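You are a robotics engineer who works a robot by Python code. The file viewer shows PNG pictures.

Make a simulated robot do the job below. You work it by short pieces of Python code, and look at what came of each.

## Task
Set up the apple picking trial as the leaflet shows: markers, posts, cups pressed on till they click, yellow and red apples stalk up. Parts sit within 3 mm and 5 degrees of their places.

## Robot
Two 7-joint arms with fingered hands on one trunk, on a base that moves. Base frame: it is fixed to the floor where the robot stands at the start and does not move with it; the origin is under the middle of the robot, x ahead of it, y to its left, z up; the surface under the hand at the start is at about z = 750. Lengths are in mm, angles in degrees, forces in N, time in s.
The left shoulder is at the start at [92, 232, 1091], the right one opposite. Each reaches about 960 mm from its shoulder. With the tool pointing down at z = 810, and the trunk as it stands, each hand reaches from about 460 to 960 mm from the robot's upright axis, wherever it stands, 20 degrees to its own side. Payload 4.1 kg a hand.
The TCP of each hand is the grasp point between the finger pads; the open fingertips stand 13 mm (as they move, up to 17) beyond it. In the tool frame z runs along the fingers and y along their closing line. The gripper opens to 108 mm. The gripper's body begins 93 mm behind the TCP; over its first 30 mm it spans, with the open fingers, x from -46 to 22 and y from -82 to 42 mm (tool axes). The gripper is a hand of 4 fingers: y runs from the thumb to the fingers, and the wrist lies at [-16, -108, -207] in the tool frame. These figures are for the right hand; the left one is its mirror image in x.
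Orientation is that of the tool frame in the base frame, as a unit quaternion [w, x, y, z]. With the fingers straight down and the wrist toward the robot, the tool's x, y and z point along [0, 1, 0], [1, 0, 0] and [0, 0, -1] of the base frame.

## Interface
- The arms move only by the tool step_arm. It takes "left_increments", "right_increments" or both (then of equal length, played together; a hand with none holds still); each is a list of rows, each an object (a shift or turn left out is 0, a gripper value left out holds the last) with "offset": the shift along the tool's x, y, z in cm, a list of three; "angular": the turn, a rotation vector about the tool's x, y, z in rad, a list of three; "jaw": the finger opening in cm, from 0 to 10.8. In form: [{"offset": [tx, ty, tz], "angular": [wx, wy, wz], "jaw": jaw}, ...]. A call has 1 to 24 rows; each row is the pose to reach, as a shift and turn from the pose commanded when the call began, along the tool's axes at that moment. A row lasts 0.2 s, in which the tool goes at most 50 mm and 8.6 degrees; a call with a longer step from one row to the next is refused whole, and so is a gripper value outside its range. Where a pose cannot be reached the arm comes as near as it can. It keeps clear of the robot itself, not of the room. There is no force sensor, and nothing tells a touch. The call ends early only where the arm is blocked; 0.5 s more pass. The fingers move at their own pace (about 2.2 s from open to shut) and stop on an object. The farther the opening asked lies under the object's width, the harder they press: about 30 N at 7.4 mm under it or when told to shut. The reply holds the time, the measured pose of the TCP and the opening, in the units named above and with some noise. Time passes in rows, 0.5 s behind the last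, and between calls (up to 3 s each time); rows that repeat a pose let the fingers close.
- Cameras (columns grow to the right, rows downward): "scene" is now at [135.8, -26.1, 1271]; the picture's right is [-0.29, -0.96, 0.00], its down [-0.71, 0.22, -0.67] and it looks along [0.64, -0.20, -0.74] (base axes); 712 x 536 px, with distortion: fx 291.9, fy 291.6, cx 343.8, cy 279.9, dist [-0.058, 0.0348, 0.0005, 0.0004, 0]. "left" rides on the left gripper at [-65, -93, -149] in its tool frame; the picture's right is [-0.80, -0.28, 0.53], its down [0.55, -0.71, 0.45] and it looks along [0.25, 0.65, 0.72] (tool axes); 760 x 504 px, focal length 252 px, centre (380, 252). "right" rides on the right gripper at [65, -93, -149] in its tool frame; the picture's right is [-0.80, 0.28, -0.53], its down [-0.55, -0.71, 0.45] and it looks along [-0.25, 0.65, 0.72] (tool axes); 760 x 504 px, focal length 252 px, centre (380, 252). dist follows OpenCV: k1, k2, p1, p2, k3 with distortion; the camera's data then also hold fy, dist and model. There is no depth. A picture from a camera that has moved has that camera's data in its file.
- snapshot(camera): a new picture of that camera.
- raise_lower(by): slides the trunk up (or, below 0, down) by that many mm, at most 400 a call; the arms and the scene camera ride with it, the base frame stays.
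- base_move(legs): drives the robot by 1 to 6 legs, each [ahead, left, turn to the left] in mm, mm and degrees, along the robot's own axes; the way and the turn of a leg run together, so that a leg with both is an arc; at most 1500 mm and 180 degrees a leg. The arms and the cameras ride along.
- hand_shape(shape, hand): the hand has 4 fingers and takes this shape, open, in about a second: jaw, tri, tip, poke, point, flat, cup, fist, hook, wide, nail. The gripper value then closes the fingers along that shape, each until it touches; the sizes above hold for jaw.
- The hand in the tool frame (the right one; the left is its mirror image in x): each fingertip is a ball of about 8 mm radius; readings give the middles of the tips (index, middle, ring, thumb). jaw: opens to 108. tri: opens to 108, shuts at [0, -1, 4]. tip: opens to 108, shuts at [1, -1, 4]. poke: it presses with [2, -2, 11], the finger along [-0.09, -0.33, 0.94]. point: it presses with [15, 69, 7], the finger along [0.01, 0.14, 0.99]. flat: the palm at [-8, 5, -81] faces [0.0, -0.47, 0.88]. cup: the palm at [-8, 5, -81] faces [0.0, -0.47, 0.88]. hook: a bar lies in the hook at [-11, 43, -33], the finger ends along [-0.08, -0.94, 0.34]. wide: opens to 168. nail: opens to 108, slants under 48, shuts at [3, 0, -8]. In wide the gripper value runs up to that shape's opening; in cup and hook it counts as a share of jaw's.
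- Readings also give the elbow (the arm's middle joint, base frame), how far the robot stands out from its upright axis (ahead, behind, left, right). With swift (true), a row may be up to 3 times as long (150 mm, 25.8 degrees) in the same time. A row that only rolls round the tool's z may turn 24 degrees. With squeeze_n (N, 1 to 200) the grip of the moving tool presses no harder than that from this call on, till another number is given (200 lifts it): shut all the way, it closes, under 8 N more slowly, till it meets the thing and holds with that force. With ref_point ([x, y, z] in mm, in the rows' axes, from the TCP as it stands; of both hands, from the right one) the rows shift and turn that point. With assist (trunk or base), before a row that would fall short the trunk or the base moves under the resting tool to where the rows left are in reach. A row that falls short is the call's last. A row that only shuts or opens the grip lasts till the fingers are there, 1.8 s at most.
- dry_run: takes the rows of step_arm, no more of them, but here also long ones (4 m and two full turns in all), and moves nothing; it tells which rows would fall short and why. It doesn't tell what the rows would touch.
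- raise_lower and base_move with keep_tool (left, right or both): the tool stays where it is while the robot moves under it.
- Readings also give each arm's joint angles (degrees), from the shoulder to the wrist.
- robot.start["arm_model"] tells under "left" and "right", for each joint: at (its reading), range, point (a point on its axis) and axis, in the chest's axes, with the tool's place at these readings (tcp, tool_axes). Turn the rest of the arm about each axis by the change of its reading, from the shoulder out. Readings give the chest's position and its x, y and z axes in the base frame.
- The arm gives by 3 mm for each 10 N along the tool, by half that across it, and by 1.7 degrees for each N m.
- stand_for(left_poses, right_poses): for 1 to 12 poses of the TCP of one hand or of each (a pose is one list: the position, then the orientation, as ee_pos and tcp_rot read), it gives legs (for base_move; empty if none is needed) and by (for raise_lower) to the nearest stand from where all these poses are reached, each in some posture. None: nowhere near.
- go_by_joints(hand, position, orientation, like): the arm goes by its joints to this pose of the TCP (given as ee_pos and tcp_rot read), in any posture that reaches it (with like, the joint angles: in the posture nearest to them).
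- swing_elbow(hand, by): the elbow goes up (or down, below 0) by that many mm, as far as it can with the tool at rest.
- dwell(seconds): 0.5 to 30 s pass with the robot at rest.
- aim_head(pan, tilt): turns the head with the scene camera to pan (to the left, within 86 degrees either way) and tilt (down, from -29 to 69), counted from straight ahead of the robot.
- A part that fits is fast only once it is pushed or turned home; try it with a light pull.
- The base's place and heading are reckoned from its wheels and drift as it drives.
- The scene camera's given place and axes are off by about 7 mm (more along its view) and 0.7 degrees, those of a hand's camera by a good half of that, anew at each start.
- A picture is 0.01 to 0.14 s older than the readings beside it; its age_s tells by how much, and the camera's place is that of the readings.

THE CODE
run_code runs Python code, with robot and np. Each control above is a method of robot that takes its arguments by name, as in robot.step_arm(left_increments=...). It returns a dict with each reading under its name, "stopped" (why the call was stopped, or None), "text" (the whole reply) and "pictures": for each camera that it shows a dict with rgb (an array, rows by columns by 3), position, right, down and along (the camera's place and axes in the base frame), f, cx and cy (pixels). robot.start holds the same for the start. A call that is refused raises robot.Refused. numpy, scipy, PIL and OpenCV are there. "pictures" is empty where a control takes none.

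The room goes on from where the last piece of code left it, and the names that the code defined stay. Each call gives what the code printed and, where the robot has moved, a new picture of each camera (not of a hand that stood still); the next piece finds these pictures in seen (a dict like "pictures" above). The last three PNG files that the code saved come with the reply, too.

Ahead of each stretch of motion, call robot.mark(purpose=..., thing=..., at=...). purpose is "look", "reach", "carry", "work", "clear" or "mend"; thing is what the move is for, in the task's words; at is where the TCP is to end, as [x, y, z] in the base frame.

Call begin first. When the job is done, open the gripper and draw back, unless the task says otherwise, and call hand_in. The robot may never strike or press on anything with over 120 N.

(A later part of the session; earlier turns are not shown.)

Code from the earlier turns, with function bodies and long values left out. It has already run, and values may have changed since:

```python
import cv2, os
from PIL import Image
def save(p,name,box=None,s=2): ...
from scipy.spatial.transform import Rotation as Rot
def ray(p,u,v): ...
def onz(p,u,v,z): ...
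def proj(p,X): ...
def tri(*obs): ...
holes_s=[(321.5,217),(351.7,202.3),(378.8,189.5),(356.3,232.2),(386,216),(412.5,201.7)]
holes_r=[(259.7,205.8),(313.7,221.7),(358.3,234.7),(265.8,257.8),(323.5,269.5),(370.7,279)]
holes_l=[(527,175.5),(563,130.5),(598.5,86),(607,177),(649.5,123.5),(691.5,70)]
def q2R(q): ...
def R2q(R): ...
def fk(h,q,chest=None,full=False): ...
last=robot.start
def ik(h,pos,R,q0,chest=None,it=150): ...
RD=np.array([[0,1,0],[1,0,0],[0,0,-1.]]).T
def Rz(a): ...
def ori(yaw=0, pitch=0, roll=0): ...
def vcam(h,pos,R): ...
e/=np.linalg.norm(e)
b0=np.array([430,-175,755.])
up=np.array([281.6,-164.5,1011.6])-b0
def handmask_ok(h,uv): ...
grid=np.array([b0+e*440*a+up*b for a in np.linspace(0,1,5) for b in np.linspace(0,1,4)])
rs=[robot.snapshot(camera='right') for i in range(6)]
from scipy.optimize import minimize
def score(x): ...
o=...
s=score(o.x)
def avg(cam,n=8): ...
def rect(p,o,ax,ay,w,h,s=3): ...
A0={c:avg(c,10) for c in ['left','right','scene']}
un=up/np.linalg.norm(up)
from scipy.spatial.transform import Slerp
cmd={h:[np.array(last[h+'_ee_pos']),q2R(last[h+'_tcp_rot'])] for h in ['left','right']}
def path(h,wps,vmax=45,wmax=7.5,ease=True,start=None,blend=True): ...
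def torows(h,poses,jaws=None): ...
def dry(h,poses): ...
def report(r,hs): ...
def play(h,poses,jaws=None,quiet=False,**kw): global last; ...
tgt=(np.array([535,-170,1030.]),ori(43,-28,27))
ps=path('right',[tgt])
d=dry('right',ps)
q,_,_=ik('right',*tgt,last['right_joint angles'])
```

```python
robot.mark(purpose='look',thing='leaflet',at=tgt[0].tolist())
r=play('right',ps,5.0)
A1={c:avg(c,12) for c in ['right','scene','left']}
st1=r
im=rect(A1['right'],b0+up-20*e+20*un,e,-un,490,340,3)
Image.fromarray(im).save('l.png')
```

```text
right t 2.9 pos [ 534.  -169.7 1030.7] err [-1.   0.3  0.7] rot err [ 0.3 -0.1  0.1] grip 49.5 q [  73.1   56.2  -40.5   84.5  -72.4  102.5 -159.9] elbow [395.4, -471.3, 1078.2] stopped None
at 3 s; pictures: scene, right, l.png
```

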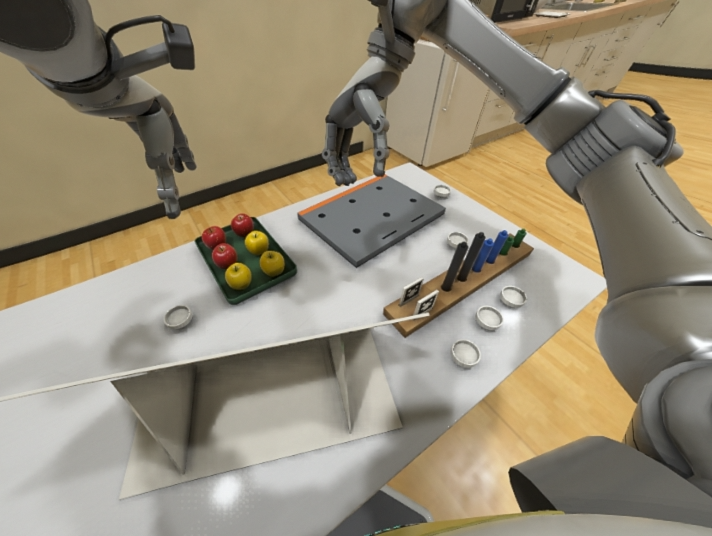

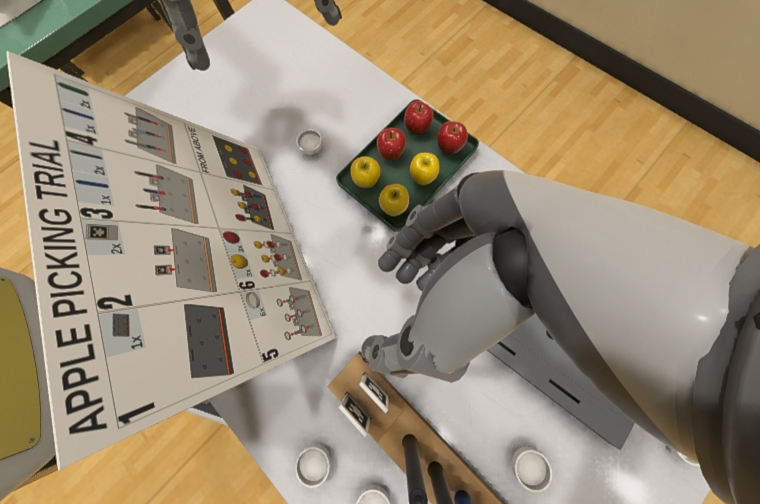

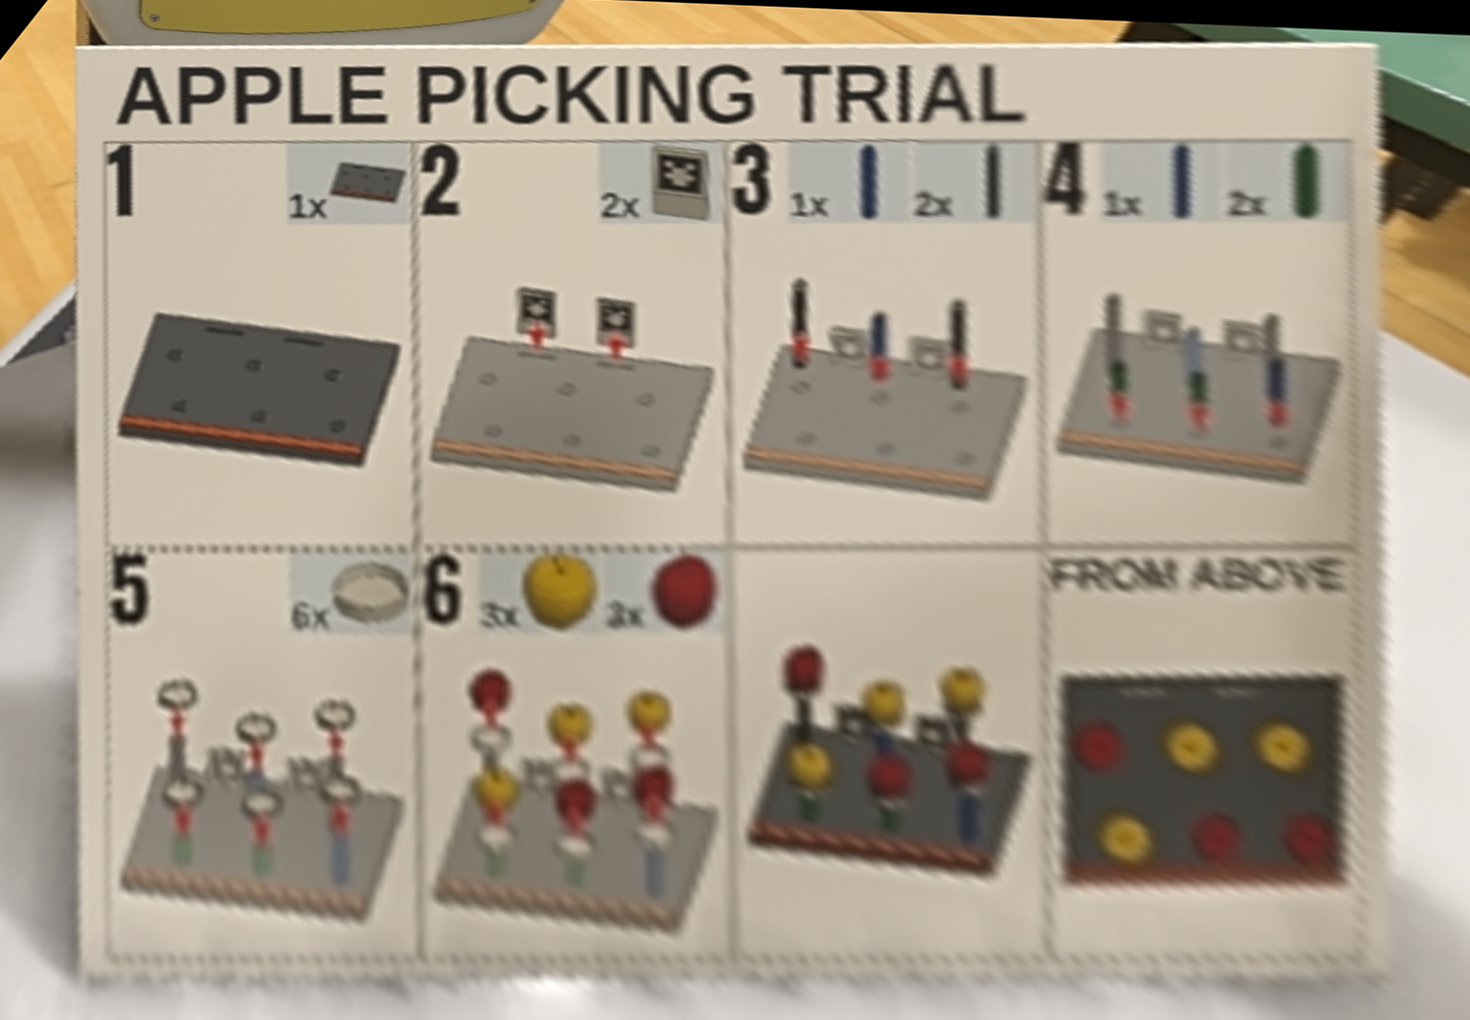

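```python
save(A1['right'],'r.png',(290,340,560,504),5)
im=rect(A1['right'],b0+up+90*e-20*un,e,-un,320,150,4.6)
Image.fromarray(im).save('l.png')
save(A0['right'],'s.png',(80,380,430,504),4)
```

```text
at 3 s; pictures: r.png, l.png, s.png
```

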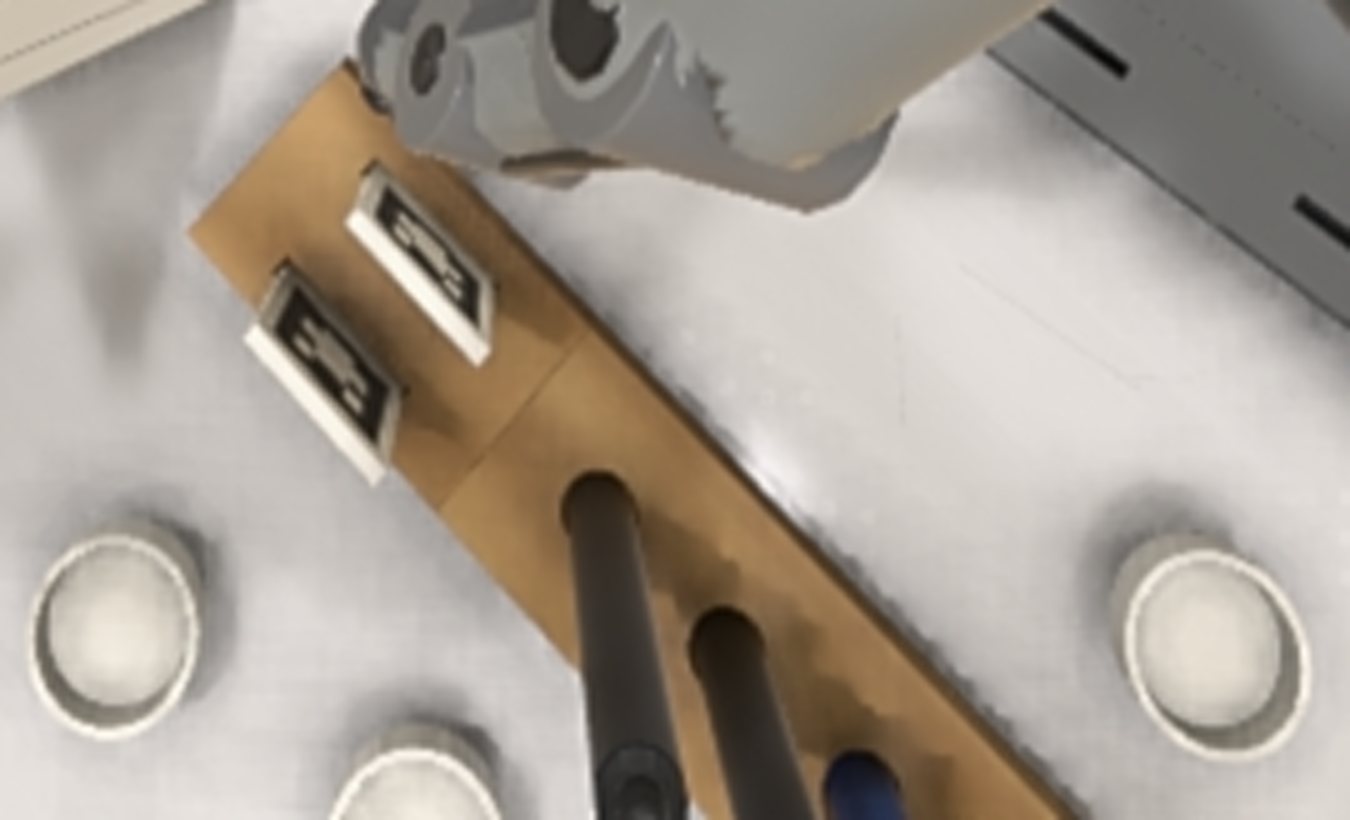

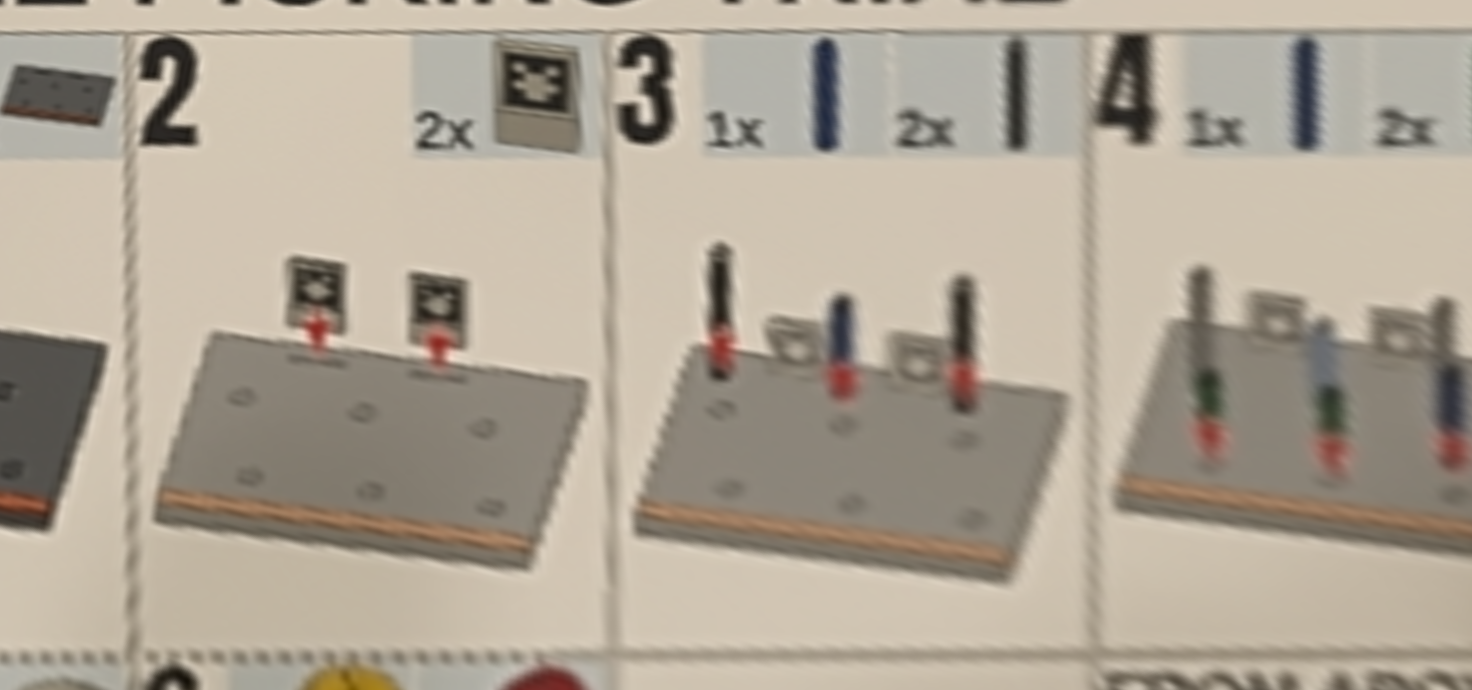

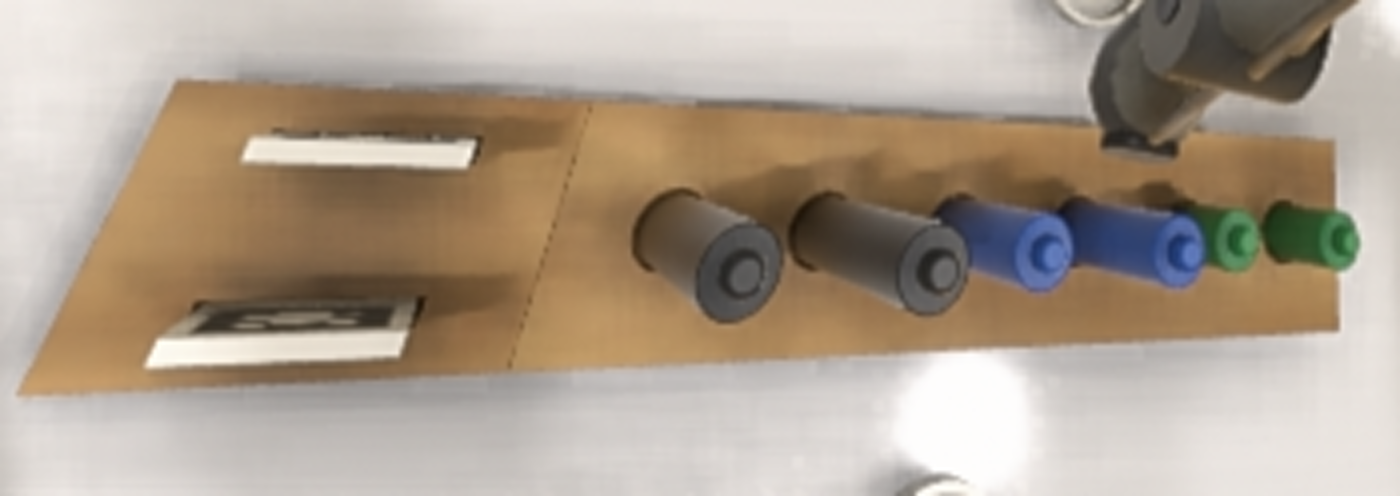

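```python
def top(p,c,z,w,h,s=3,yaw=0):
    # view from above, robot at the bottom; centre c
    R=Rz(yaw);ax=R@np.array([0,-1,0.]);ay=R@np.array([-1,0,0.])
    o=np.array([c[0],c[1],z])-ax*w/2-ay*h/2
    im=rect(p,o,ax,ay,w,h,s)
    return im,(lambda u,v:o+ax*u/s+ay*v/s)
ims=[top(A0[c],(770,-315),767,400,320,1.8,23.4)[0] for c in ['right','left','scene']]+[top(A1['right'],(770,-315),767,400,320,1.8,23.4)[0]]
Image.fromarray(np.vstack([np.hstack(ims[:2]),np.hstack(ims[2:])])).save('l.png')
save(A0['right'],'r.png',(195,170,405,330),7)
for k in ['scene','left']:
    print(k,A0[k]['position'],A1[k]['position'],np.round(A0[k]['along'],4).tolist(),np.round(A1[k]['along'],4).tolist(),np.round(A0[k]['right'],4).tolist(),np.round(A1[k]['right'],4).tolist())
print(st1['text'])
```

```text
scene [ 135.8  -26.1 1271. ] [ 136.6  -25.3 1265.9] [0.6401, -0.1958, -0.7429] [0.6396, -0.1962, -0.7432] [-0.2923, -0.9563, 0.0002] [-0.2923, -0.9563, 0.0009]
left [ 461.3   17.9 1194.1] [ 461.6   18.4 1194.3] [0.6476, 0.2503, -0.7197] [0.6469, 0.2507, -0.7202] [-0.2843, -0.797, -0.533] [-0.2848, -0.7967, -0.5331]
clock: 2.9
left_ee_pos: [556.2, 82.4, 1045.6]
left_tcp_rot: [-0.002, 0.707, 0.707, 0.0]
left_grip_width: 107.5
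left_shape: jaw
left_fingertips: [[-8.3, 60.9, 4.3], [10.9, 62.5, 4.1], [28.7, 61.5, -0.1], [6.5, -61.1, 1.7]]
left_joint angles: [95.6, 55.3, -57.3, 109.6, -104.5, 95.8, -107.4]
left_elbow: [407.4, 422.5, 1195.0]
right_ee_pos: [534.0, -169.7, 1030.7]
right_tcp_rot: [-0.302, 0.427, 0.844, -0.123]
right_grip_width: 49.5
right_shape: jaw
right_fingertips: [[8.2, 33.0, 3.8], [-10.0, 31.7, 4.6], [-27.0, 34.3, -0.1], [-2.9, -33.2, 3.0]]
right_joint angles: [73.1, 56.2, -40.5, 84.5, -72.4, 102.5, -159.9]
right_elbow: [395.4, -471.3, 1078.2]
right joints allow a turn about the tool's z of: [130.0, -10.0]
trunk travel left (down, up): [-575.0, 365.0]
robot x, y, heading: [0.0, 2.4, 0.3]
stands out: [695.0, 289.0, 495.0, 553.0]
chest position: [4.8, -0.3, 1063.2]
chest axes: [[1.0, 0.0, -0.0046], [0.0, 1.0, 0.0005], [0.0046, -0.0005, 1.0]]
head pan, tilt: [-17.0, 47.7]
at 3 s; pictures: l.png, r.png
```

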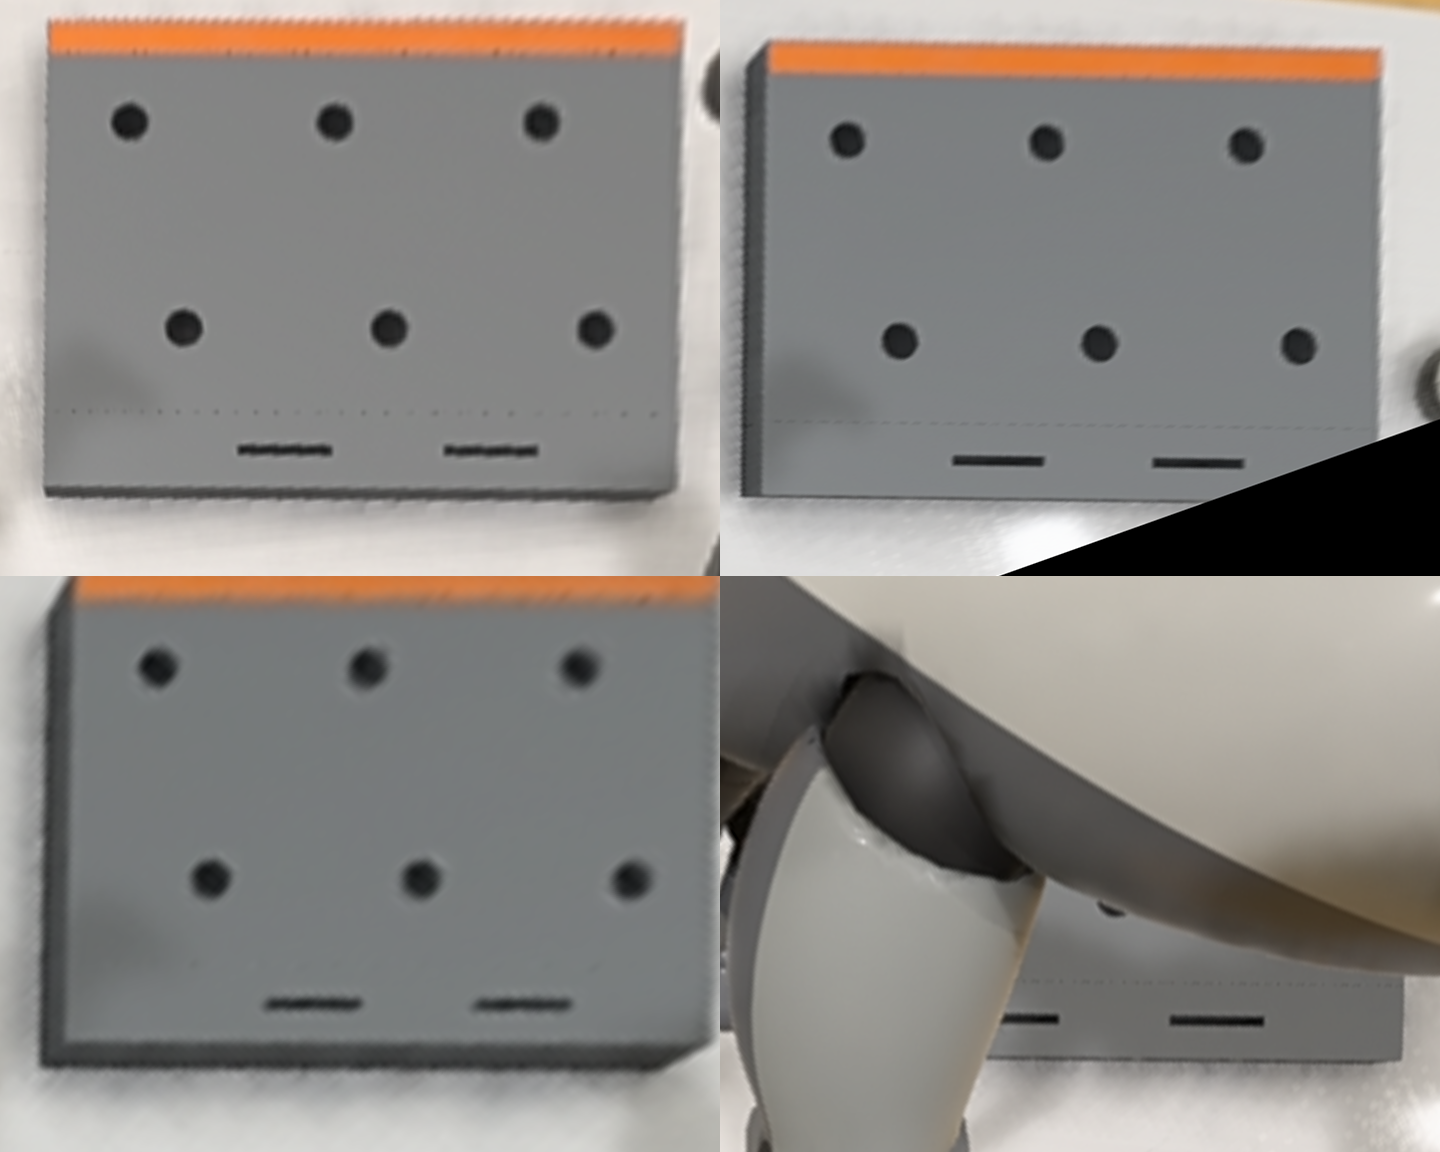

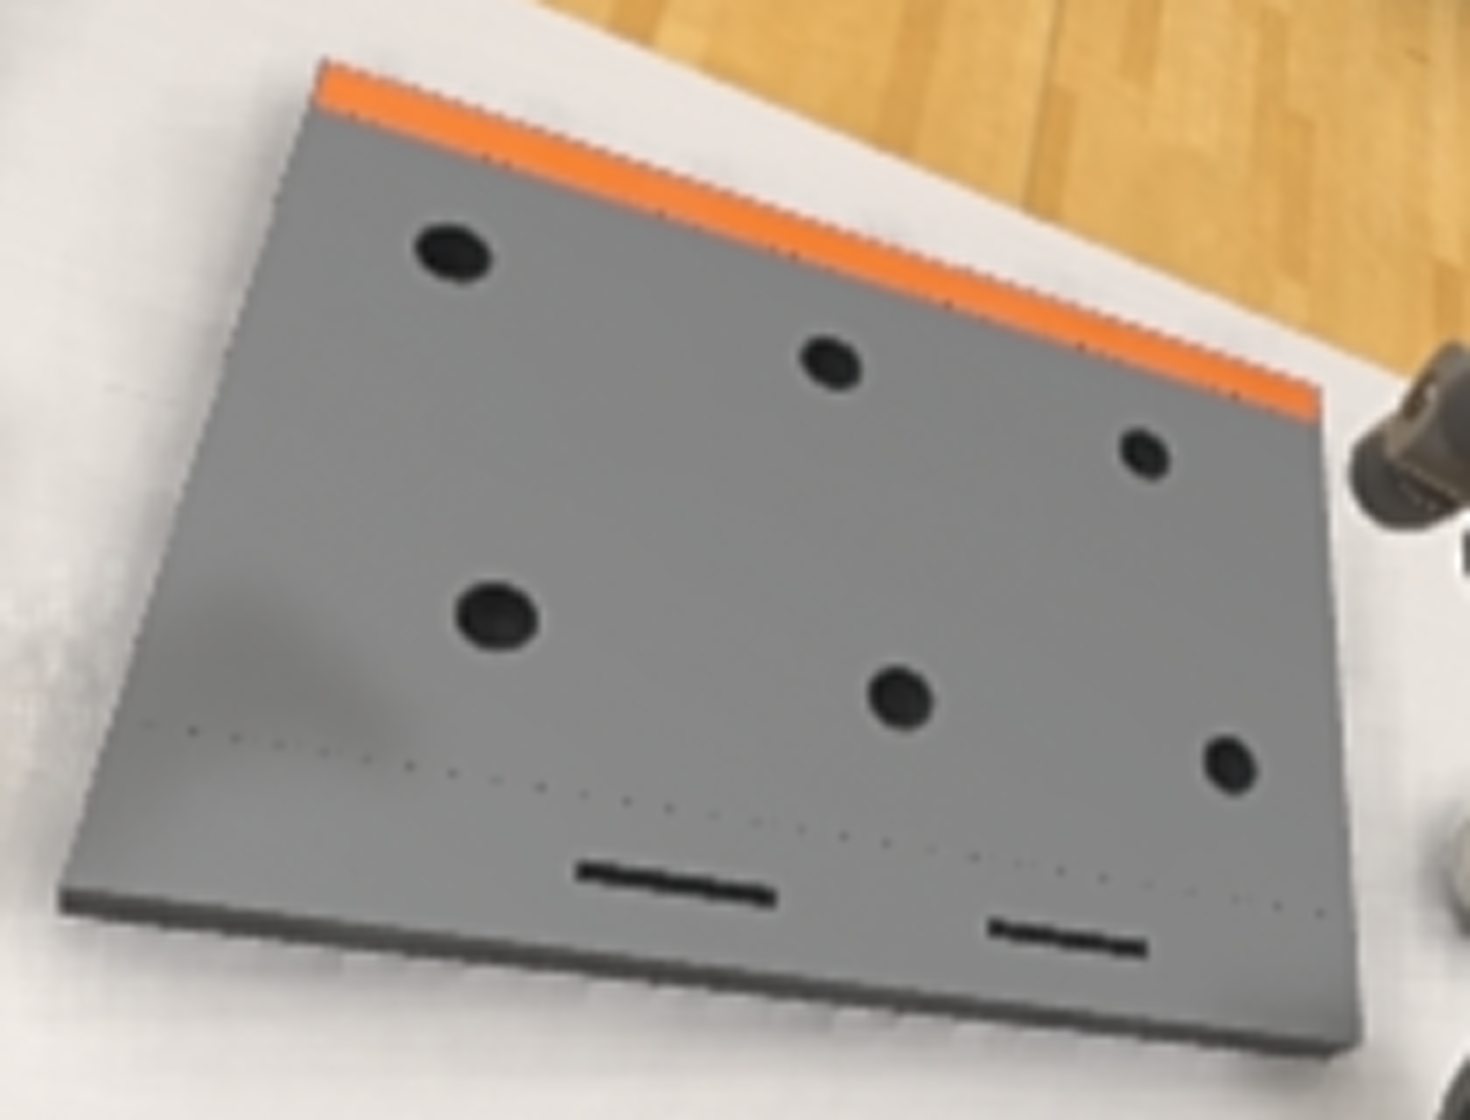

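```python
from scipy.optimize import least_squares
from scipy import ndimage as ndi
def gray(p):
    if 'g' not in p: p['g']=(p['f32'] if 'f32' in p else p['rgb'].astype(np.float32)).mean(2)
    return p['g']
def samp(img,uv): return ndi.map_coordinates(img,[uv[...,1],uv[...,0]],order=1,mode='nearest')
def blob(p,X,w=36,h=36,yaw=23.4,s=4):
    X=np.array(X,float)
    for it in range(3):
        R=Rz(yaw);a,b=np.meshgrid(np.arange(-w/2,w/2+.01,1/s),np.arange(-h/2,h/2+.01,1/s))
        W=X+a[...,None]*R[:,1]+b[...,None]*R[:,0]
        g=samp(gray(p),proj(p,W.reshape(-1,3)).reshape(*a.shape,2))
        bg=np.median(np.r_[g[0],g[-1],g[:,0],g[:,-1]]);lo=np.percentile(g,4)
        wt=np.clip(((bg-g)/(bg-lo)-0.2)/0.6,0,1)
        X=(W*wt[...,None]).sum((0,1))/wt.sum()
    return proj(p,X)[0],wt.sum()/s/s,X
F={}  # frames
F['s0']=('scene',A0['scene']);F['r0']=('right',A0['right']);F['l0']=('left',A0['left'])
F['s1']=('scene',A1['scene']);F['r1']=('right',A1['right']);F['l1']=('left',A1['left'])
OBS={}
hn=['FL','FM','FR','NL','NM','NR']
for fr,hs in [('s0',holes_s),('r0',holes_r),('l0',holes_l),('l1',holes_l),('s1',holes_s)]:
    p=F[fr][1]
    for n,uv in zip(hn,hs):
        u,a,X=blob(p,onz(p,*uv,768));OBS[(fr,n)]=(u,0.2)
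        print(fr,n,u,round(2*np.sqrt(a/np.pi),1),X)
for fr,hs in [('s0',[(389,236),(417,219.5)]),('s1',[(389,236),(417,219.5)]),('r0',[(291.5,296),(347.5,304)]),('l0',[(686,158),(733,97)]),('l1',[(686,158),(733,97)]),('r1',[None,(564,392)])]:
    p=F[fr][1]
    for n,uv in zip(['SL','SR'],hs):
        if uv is None: continue
        u,a,X=blob(p,onz(p,*uv,768),w=70,h=20);OBS[(fr,n)]=(u,0.25)
        print(fr,n,u,round(a/52,1),X)
cupuv={'s0':dict(c0=(179,318),c1=(441,192),c2=(456,240),c3=(512,298),c4=(488,319),c5=(464,354)),
'r0':dict(c2=(354,370),c1=(412,294)),'r1':dict(c0=(309,142),c2=(533,470),c5=(313,466)),'l0':dict(c1=(745,17))}
ims=[]
for fr,d in cupuv.items():
    for n,uv in d.items():
        p=F[fr][1];im,f=top(p,onz(p,*uv,768),768,80,80,3.6);cv2.putText(im,fr+n,(5,20),0,0.7,(255,0,0),2);ims.append(im)
Image.fromarray(np.vstack([np.hstack(ims[i:i+4]) for i in (0,4,8)])).save('l.png')
```

```text
s0 FL [321.2 216.7] 19.9 [ 824.2 -168.1  768. ]
s0 FM [351.4 202.1] 20.5 [ 870.1 -275.   768. ]
s0 FR [378.5 189.1] 19.8 [ 916.8 -382.7  768. ]
s0 NL [355.8 231.9] 20.4 [ 728.3 -241.6  768. ]
s0 NM [385.6 215.7] 20.2 [ 774.4 -348.6  768. ]
s0 NR [412.  201.4] 20.0 [ 820.1 -455.9  768. ]
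r0 FL [259.3 205.7] 19.7 [ 803.2 -160.9  768. ]
r0 FM [313.3 221.4] 19.5 [ 848.2 -265.5  768. ]
r0 FR [358.  234.4] 19.5 [ 893.6 -370.6  768. ]
r0 NL [265.5 257.6] 20.0 [ 710.3 -233.7  768. ]
r0 NM [323.2 269.2] 19.9 [ 755.1 -338.4  768. ]
r0 NR [370.2 278.8] 19.8 [ 800.1 -443.7  768. ]
l0 FL [526.5 175.5] 19.2 [ 793.3 -163.1  768. ]
l0 FM [562.4 130.4] 19.1 [ 835.8 -265.   768. ]
l0 FR [598.1  85.7] 19.1 [ 878.2 -367.2  768. ]
l0 NL [606.4 176.7] 19.7 [ 702.7 -234.   768. ]
l0 NM [648.7 123. ] 19.7 [ 745.3 -336.   768. ]
l0 NR [690.5  69.9] 19.5 [ 787.8 -438.   768. ]
l1 FL [526.9 175.2] 19.3 [ 793.2 -163.   768. ]
l1 FM [562.8 130. ] 19.3 [ 835.8 -265.2  768. ]
l1 FR [598.4  85.3] 19.1 [ 878.  -366.9  768. ]
l1 NL [606.8 176.4] 19.6 [ 702.6 -233.8  768. ]
l1 NM [655.2 120.2] 24.2 [ 742.7 -342.7  768. ]
l1 NR [696.7  74.2] 27.2 [ 773.6 -432.   768. ]
s1 FL [321.3 215.2] 20.1 [ 823.9 -168.   768. ]
s1 FM [351.8 200.6] 20.0 [ 870.2 -275.4  768. ]
s1 FR [378.8 187.7] 19.8 [ 916.4 -382.5  768. ]
s1 NL [356.1 230.4] 20.6 [ 728.3 -241.7  768. ]
s1 NM [386.1 214.2] 20.6 [ 774.3 -348.6  768. ]
s1 NR [412.8 200.1] 20.2 [ 819.6 -456.3  768. ]
s0 SL [388.7 235.7] 6.7 [ 687.3 -321.2  768. ]
s0 SR [416.7 219.2] 6.9 [ 733.1 -428.   768. ]
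s1 SL [389.8 233.8] 6.5 [ 688.5 -323.5  768. ]
s1 SR [417.4 217.6] 7.2 [ 733.5 -428.6  768. ]
r0 SL [291.6 295.9] 5.2 [ 670.5 -312.2  768. ]
r0 SR [347.4 303.7] 5.3 [ 715.4 -417.3  768. ]
l0 SL [686. 157.] 5.0 [ 663.4 -310.5  768. ]
l0 SR [733.   96.7] 4.9 [ 706.2 -412.6  768. ]
l1 SL [690.7 152.6] 5.7 [ 665.4 -317.8  768. ]
l1 SR [724.2 109.3] 9.0 [ 696.2 -390.7  768. ]
r1 SR [564.  390.9] 5.0 [ 720.  -418.9  768. ]
at 3 s; pictures: l.png
```

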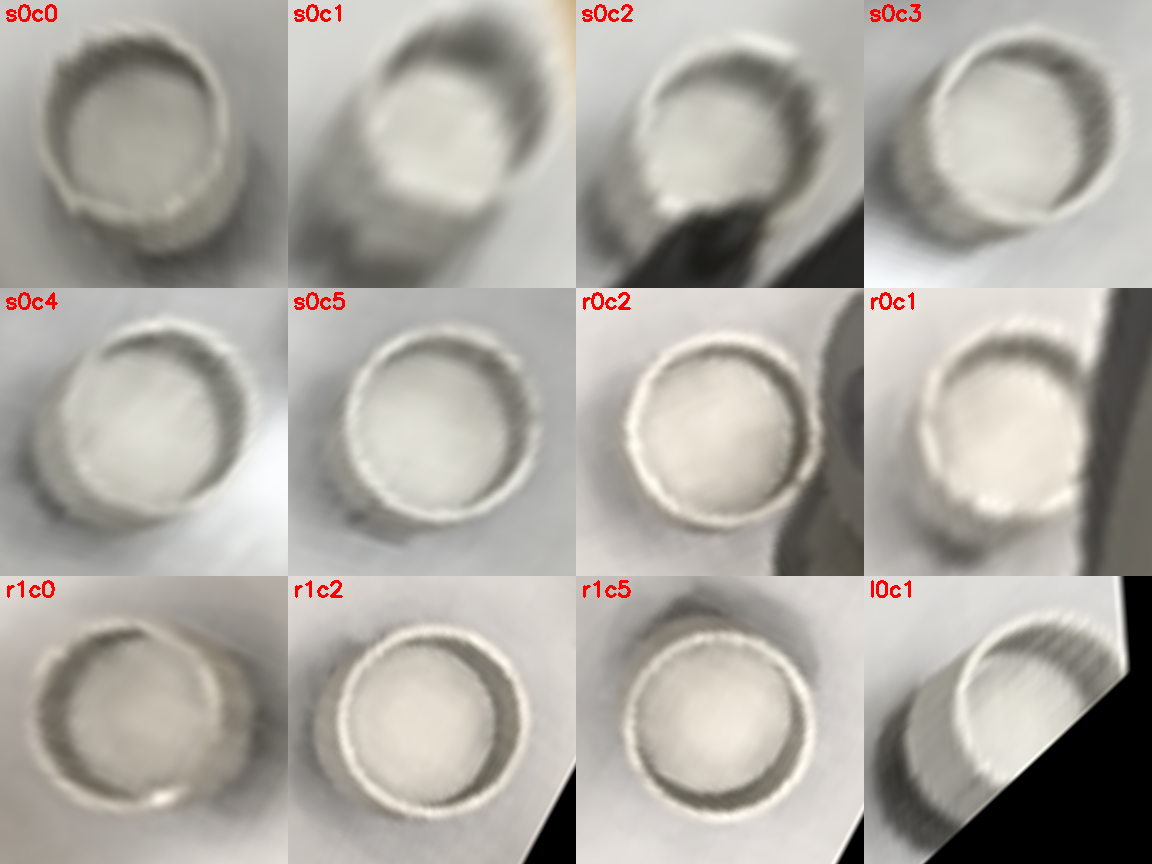

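```python
for k in [('l1','NM'),('l1','NR'),('l1','SL'),('l1','SR')]: OBS.pop(k,None)
def ringfit(p,X,r=25.3,free_r=True,rng_=4,dr=2.2):
    X=np.array(X,float);th=np.radians(np.arange(0,360,6.));D=np.c_[np.cos(th),np.sin(th),0*th];g=gray(p)
    def resp(x,rr):
        c=np.array([x[0],x[1],X[2]])
        f=lambda q:samp(g,proj(p,c+D*q))
        m=f(rr);return np.clip(m-0.5*(f(rr-dr)+f(rr+dr)),-15,25)
    best=max(((resp(X[:2]+[a,b],rr).mean(),a,b,rr) for a in np.arange(-rng_,rng_+.1,1) for b in np.arange(-rng_,rng_+.1,1) for rr in ((r-1,r,r+1) if free_r else (r,))))
    o=minimize(lambda x:-resp(x[:2],x[2] if free_r else r).mean(),[X[0]+best[1],X[1]+best[2],best[3]],method='Nelder-Mead',options=dict(initial_simplex=np.array([X[0]+best[1],X[1]+best[2],best[3]])+np.vstack([np.zeros(3),np.eye(3)*.5]),xatol=.02))
    c=np.array([o.x[0],o.x[1],X[2]]);return proj(p,c)[0],o.x[2],-o.fun,c
cupuv['s1']={k:(u+.3,v-1.5) for k,(u,v) in cupuv['s0'].items()}
for fr,d in cupuv.items():
    for n,uv in d.items():
        p=F[fr][1];u,r_,sc,c=ringfit(p,onz(p,*uv,772),rng_=7);print(fr,n,u,round(r_,1),round(sc,1),c)
        if sc>9 and n!='c1': OBS[(fr,n)]=(u,0.35)
def patches(items,name,hw=12,s=10,cols=6):
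    ims=[]
    for fr,n,uv in items:
        p=F[fr][1] if isinstance(fr,str) else fr
        M=np.array([[1/s,0,uv[0]-hw],[0,1/s,uv[1]-hw]],np.float32)
        im=cv2.warpAffine(p['rgb'],M,(2*hw*s,2*hw*s),flags=cv2.INTER_CUBIC|cv2.WARP_INVERSE_MAP)
        c=hw*s
        for a in (-1,1):
            cv2.line(im,(c+a*8,c),(c+a*30,c),(255,0,255),1);cv2.line(im,(c,c+a*8),(c,c+a*30),(255,0,255),1)
        cv2.putText(im,(fr if isinstance(fr,str) else '')+' '+n,(4,16),0,0.55,(255,0,0),2);ims.append(im)
    while len(ims)%cols: ims.append(0*ims[0])
    Image.fromarray(np.vstack([np.hstack(ims[i:i+cols]) for i in range(0,len(ims),cols)])).save(name)
picks=[('s0','rkFL',(383,309.4)),('s0','rkNL',(405.6,332.5)),('s0','rkNR',(532,249.5)),('r0','rkFL',(124,399.5)),('r0','rkNL',(84,478.3)),('r0','rkNR',(414.4,462)),
('r0','rkFR',(413.5,415)),('r1','rkFL',(358.7,351.5)),('r1','rkNL',(327.3,386)),('r0','lfBR',(70,411)),('r1','lfBR',(335.5,338)),('r1','lfBL',(262,150)),
('l0','lfBL',(413.5,472)),('r1','lfTR',(58,468)),('s1','lfTR',(428,315)),('s0','bNL',(357,263)),('r0','bNL',(203.2,296.3)),('l0','bNL',(647,237)),
('s0','bFL',(298,215)),('r0','bFL',(241,178)),('l0','bFL',(489,187)),('r0','bNR',(389,318.5)),('r1','bNR',(621,449)),('s0','bNR',(444.5,209.5))]
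patches(picks,'l.png')
```

```text
s0 c0 [177.4 316. ] 25.6 13.6 [570.4 206.7 772. ]
s0 c1 [439.5 192.9] 23.9 2.0 [ 834.3 -559.2  772. ]
s0 c2 [457.  239.1] 26.1 10.5 [ 617.8 -488.3  772. ]
s0 c3 [512.6 295.7] 25.7 16.9 [ 410.8 -503.3  772. ]
s0 c4 [488.6 316.8] 25.5 15.7 [ 378.1 -416.7  772. ]
s0 c5 [464.7 352.4] 25.3 22.0 [ 321.5 -322.7  772. ]
r0 c2 [354.7 369.7] 25.3 24.8 [ 605.9 -479.9  772. ]
r0 c1 [413.2 293.3] 25.3 11.6 [ 831.3 -562.8  772. ]
r1 c0 [308.4 139.6] 25.3 16.4 [567.8 207.2 772. ]
r1 c2 [533.  470.1] 25.3 25.0 [ 611.3 -478.5  772. ]
r1 c5 [311.8 466.8] 25.3 25.0 [ 323.7 -318.3  772. ]
l0 c1 [748.7  18.6] 23.7 6.4 [ 805.4 -534.9  772. ]
s1 c0 [176.6 314.7] 25.6 15.3 [570.  206.5 772. ]
s1 c1 [439.4 190.6] 24.8 1.9 [ 839.8 -559.6  772. ]
s1 c2 [458.  237.8] 26.2 7.3 [ 617.  -488.4  772. ]
s1 c3 [513.9 294.4] 25.5 16.9 [ 410.6 -503.1  772. ]
s1 c4 [490.  315.7] 25.6 19.6 [ 377.6 -416.5  772. ]
s1 c5 [465.9 351.1] 25.5 21.4 [ 321.8 -323.   772. ]
at 3 s; pictures: l.png
```

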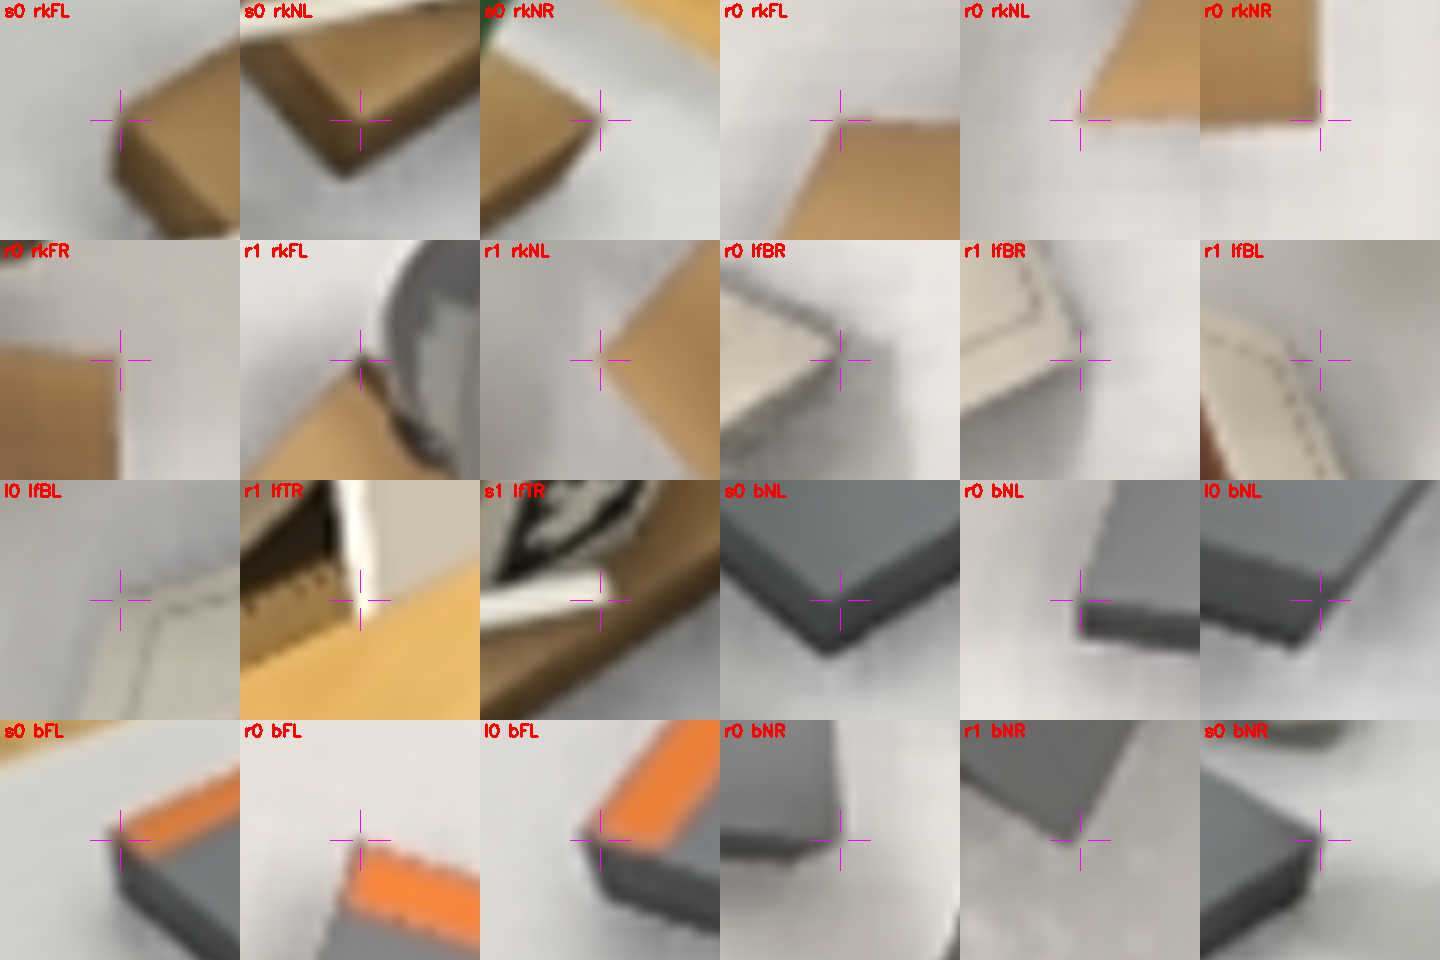

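```python
man={('s0','rkFL'):(382.9,309.1),('s0','rkNL'):(405.8,332.3),('s0','rkNR'):(532.3,249.4),('r0','rkFL'):(123.8,399.5),('r0','rkNL'):(83.8,478.5),('r0','rkNR'):(414.3,462.3),('r0','rkFR'):(413.4,414.7),
('r1','rkFL'):(358,352.2),('r1','rkNL'):(327.4,386),('s0','bNL'):(356.8,262.8),('r0','bNL'):(203.2,296.6),('l0','bNL'):(647.7,234.8),('s0','bFL'):(297.6,214),('r0','bFL'):(241,178.3),('l0','bFL'):(487.2,186),
('r0','bNR'):(389.1,319),('r1','bNR'):(620,449.5),('s0','bNR'):(444.3,209.3)}
for k,v in man.items(): OBS[k]=(np.array(v),0.5)
OBS[('r0','c1')]=(np.array([413.2,293.3]),0.5)
GROUP={n:'board' for n in hn+['SL','SR','bNL','bFL','bNR']}
GROUP.update({n:'rack' for n in ['rkFL','rkNL','rkNR','rkFR']});GROUP.update({'c%d'%i:'cup' for i in range(6)})
def applycal(p,cam,cal,fe=None):
    R=np.c_[p['right'],p['down'],p['along']];U,_,Vt=np.linalg.svd(R);R=U@Vt
    x=cal[:6]+(fe if fe is not None else 0)
    q=dict(p);q['position']=np.array(p['position'])+R@x[:3]
    R=R@Rot.from_rotvec(np.radians(x[3:6])).as_matrix()
    q['right'],q['down'],q['along']=R.T
    q['f']=p['f']*(1+cal[6]/100)
    if 'fy' in p:q['fy']=p['fy']*(1+cal[6]/100)
    q['cx']=p['cx']-0.5;q['cy']=p['cy']-0.5
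    return q
CAL={c:np.zeros(7) for c in ['scene','left','right']}
PTS={};GZ={'board':768.,'rack':768.,'cup':772.};FE={}
PRI={'scene':np.array([5,5,9,.6,.6,.6,.3]),'left':np.array([3,3,5,.35,.35,.35,.15]),'right':np.array([3,3,5,.35,.35,.35,.15])}
FSIG=np.array([.35,.35,.35,.05,.05,.05])
EXTRA=[]
def BA(verbose=True):
    names=sorted({n for f,n in OBS});frs=sorted({f for f,n in OBS});cams=list(CAL);gs=list(GZ)
    for n in names:
        if n not in PTS:
            ob=[(cp(f),*OBS[(f,m)][0]) for f,m in OBS if m==n]
            PTS[n]=onz(*ob[0],GZ[GROUP[n]]) if n in GROUP else tri(*ob)[0]
    x0=np.concatenate([CAL[c] for c in cams]+[FE.get(f,np.zeros(6)) for f in frs]+[PTS[n] for n in names]+[[GZ[g] for g in gs]])
    byf={f:[n for g,n in OBS if g==f] for f in frs}
    def un(x):
        i=7*len(cams);cal={c:x[7*k:7*k+7] for k,c in enumerate(cams)}
        fe={f:x[i+6*k:i+6*k+6] for k,f in enumerate(frs)};i+=6*len(frs)
        pts={n:x[i+3*k:i+3*k+3] for k,n in enumerate(names)};i+=3*len(names)
        return cal,fe,pts,dict(zip(gs,x[i:]))
    def res(x,det=False):
        cal,fe,pts,gz=un(x);r=[];dd={}
        for f in frs:
            c,p=F[f];q=applycal(p,c,cal[c],fe[f])
            e_=proj(q,[pts[n] for n in byf[f]])-np.array([OBS[(f,n)][0] for n in byf[f]])
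            r.append((e_/np.array([OBS[(f,n)][1] for n in byf[f]])[:,None]).ravel());r.append(fe[f]/FSIG)
            if det: dd.update({(f,n):a for n,a in zip(byf[f],e_)})
        for c in cams:r.append(cal[c]/PRI[c])
        r.append([(pts[n][2]-gz[GROUP[n]])/.15 for n in names if n in GROUP])
        r.append([(gz[g]-GZ[g])/100 for g in gs])
        for fn in EXTRA:r.append(fn(cal,fe,pts,gz))
        return dd if det else np.concatenate(r)
    o=least_squares(res,x0,loss='soft_l1',f_scale=2.5,x_scale='jac')
    cal,fe,pts,gz=un(o.x);sd=un(np.sqrt(np.diag(np.linalg.inv(o.jac.T@o.jac))))
    CAL.update({k:v.copy() for k,v in cal.items()});FE.update({k:v.copy() for k,v in fe.items()});PTS.update({k:v.copy() for k,v in pts.items()});GZ.update(gz)
    print('cost',round(2*o.cost,1),'n',len(o.fun)-len(x0))
    for c in cams:print(c,np.round(cal[c],2).tolist(),'sd',np.round(sd[0][c],2).tolist())
    print({g:(round(gz[g],1),round(sd[3][g],1)) for g in gs})
    if verbose:
        for n in names:print(n,pts[n],sd[2][n])
    print('outliers',{k:v.round(1).tolist() for k,v in res(o.x,True).items() if np.linalg.norm(v)>2.5*OBS[k][1]})
def cp(f):
    c,p=F[f];return applycal(p,c,CAL[c],FE.get(f))
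BA()
print(np.linalg.norm(PTS['FL']-PTS['FR'])/2,np.linalg.norm(PTS['NL']-PTS['NR'])/2)
```

```text
cost 31.4 n 96
scene [-3.26, 2.76, 9.23, -0.63, 0.19, 0.15, 0.09] sd [2.41, 3.09, 3.4, 0.17, 0.18, 0.15, 0.29]
left [-1.77, -0.72, -1.06, 0.28, -0.15, -0.07, 0.0] sd [2.45, 2.02, 2.43, 0.19, 0.18, 0.16, 0.15]
right [-3.46, 1.16, 7.75, -0.35, -0.25, 0.29, -0.01] sd [1.49, 2.14, 1.76, 0.13, 0.23, 0.16, 0.14]
{'board': (np.float64(768.5), np.float64(5.4)), 'rack': (np.float64(767.4), np.float64(5.3)), 'cup': (np.float64(766.6), np.float64(5.5))}
FL [ 797.1 -163.9  768.5] [4.3 2.3 5.4]
FM [ 840.  -266.8  768.5] [4.9 2.8 5.4]
FR [ 882.9 -369.8  768.5] [5.5 3.6 5.4]
NL [ 705.7 -234.8  768.5] [3.4 2.4 5.4]
NM [ 748.7 -337.7  768.5] [4.  3.2 5.4]
NR [ 791.5 -440.7  768.5] [4.6 4.2 5.4]
SL [ 666.4 -311.8  768.5] [3.1 2.8 5.4]
SR [ 709.3 -414.6  768.5] [3.6 3.8 5.4]
bFL [ 830.2 -102.5  768.5] [4.7 2.4 5.4]
bNL [ 597.4 -198.2  768.5] [2.4 2.1 5.4]
bNR [ 729.  -514.8  768.5] [4.  4.9 5.4]
c0 [562.8 203.3 766.6] [2.7 4.  5.5]
c1 [ 825.6 -560.5  766.6] [5.6 6.  5.5]
c2 [ 603.7 -477.4  766.6] [2.6 4.5 5.5]
c3 [ 402.9 -493.9  766.6] [1.5 4.8 5.5]
c4 [ 371.4 -409.1  766.6] [1.5 3.8 5.5]
c5 [ 316.9 -317.2  766.6] [1.7 2.8 5.5]
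rkFL [ 455.7 -208.3  767.4] [1.6 2.  5.3]
rkFR [ 580.  -622.8  767.4] [2.6 6.3 5.3]
rkNL [ 388.4 -229.   767.4] [1.6 2.1 5.3]
rkNR [ 512.4 -642.   767.4] [1.9 6.3 5.3]
outliers {}
111.50060252478902 111.50639494970565
at 3 s; pictures: none, as the robot has not moved
```

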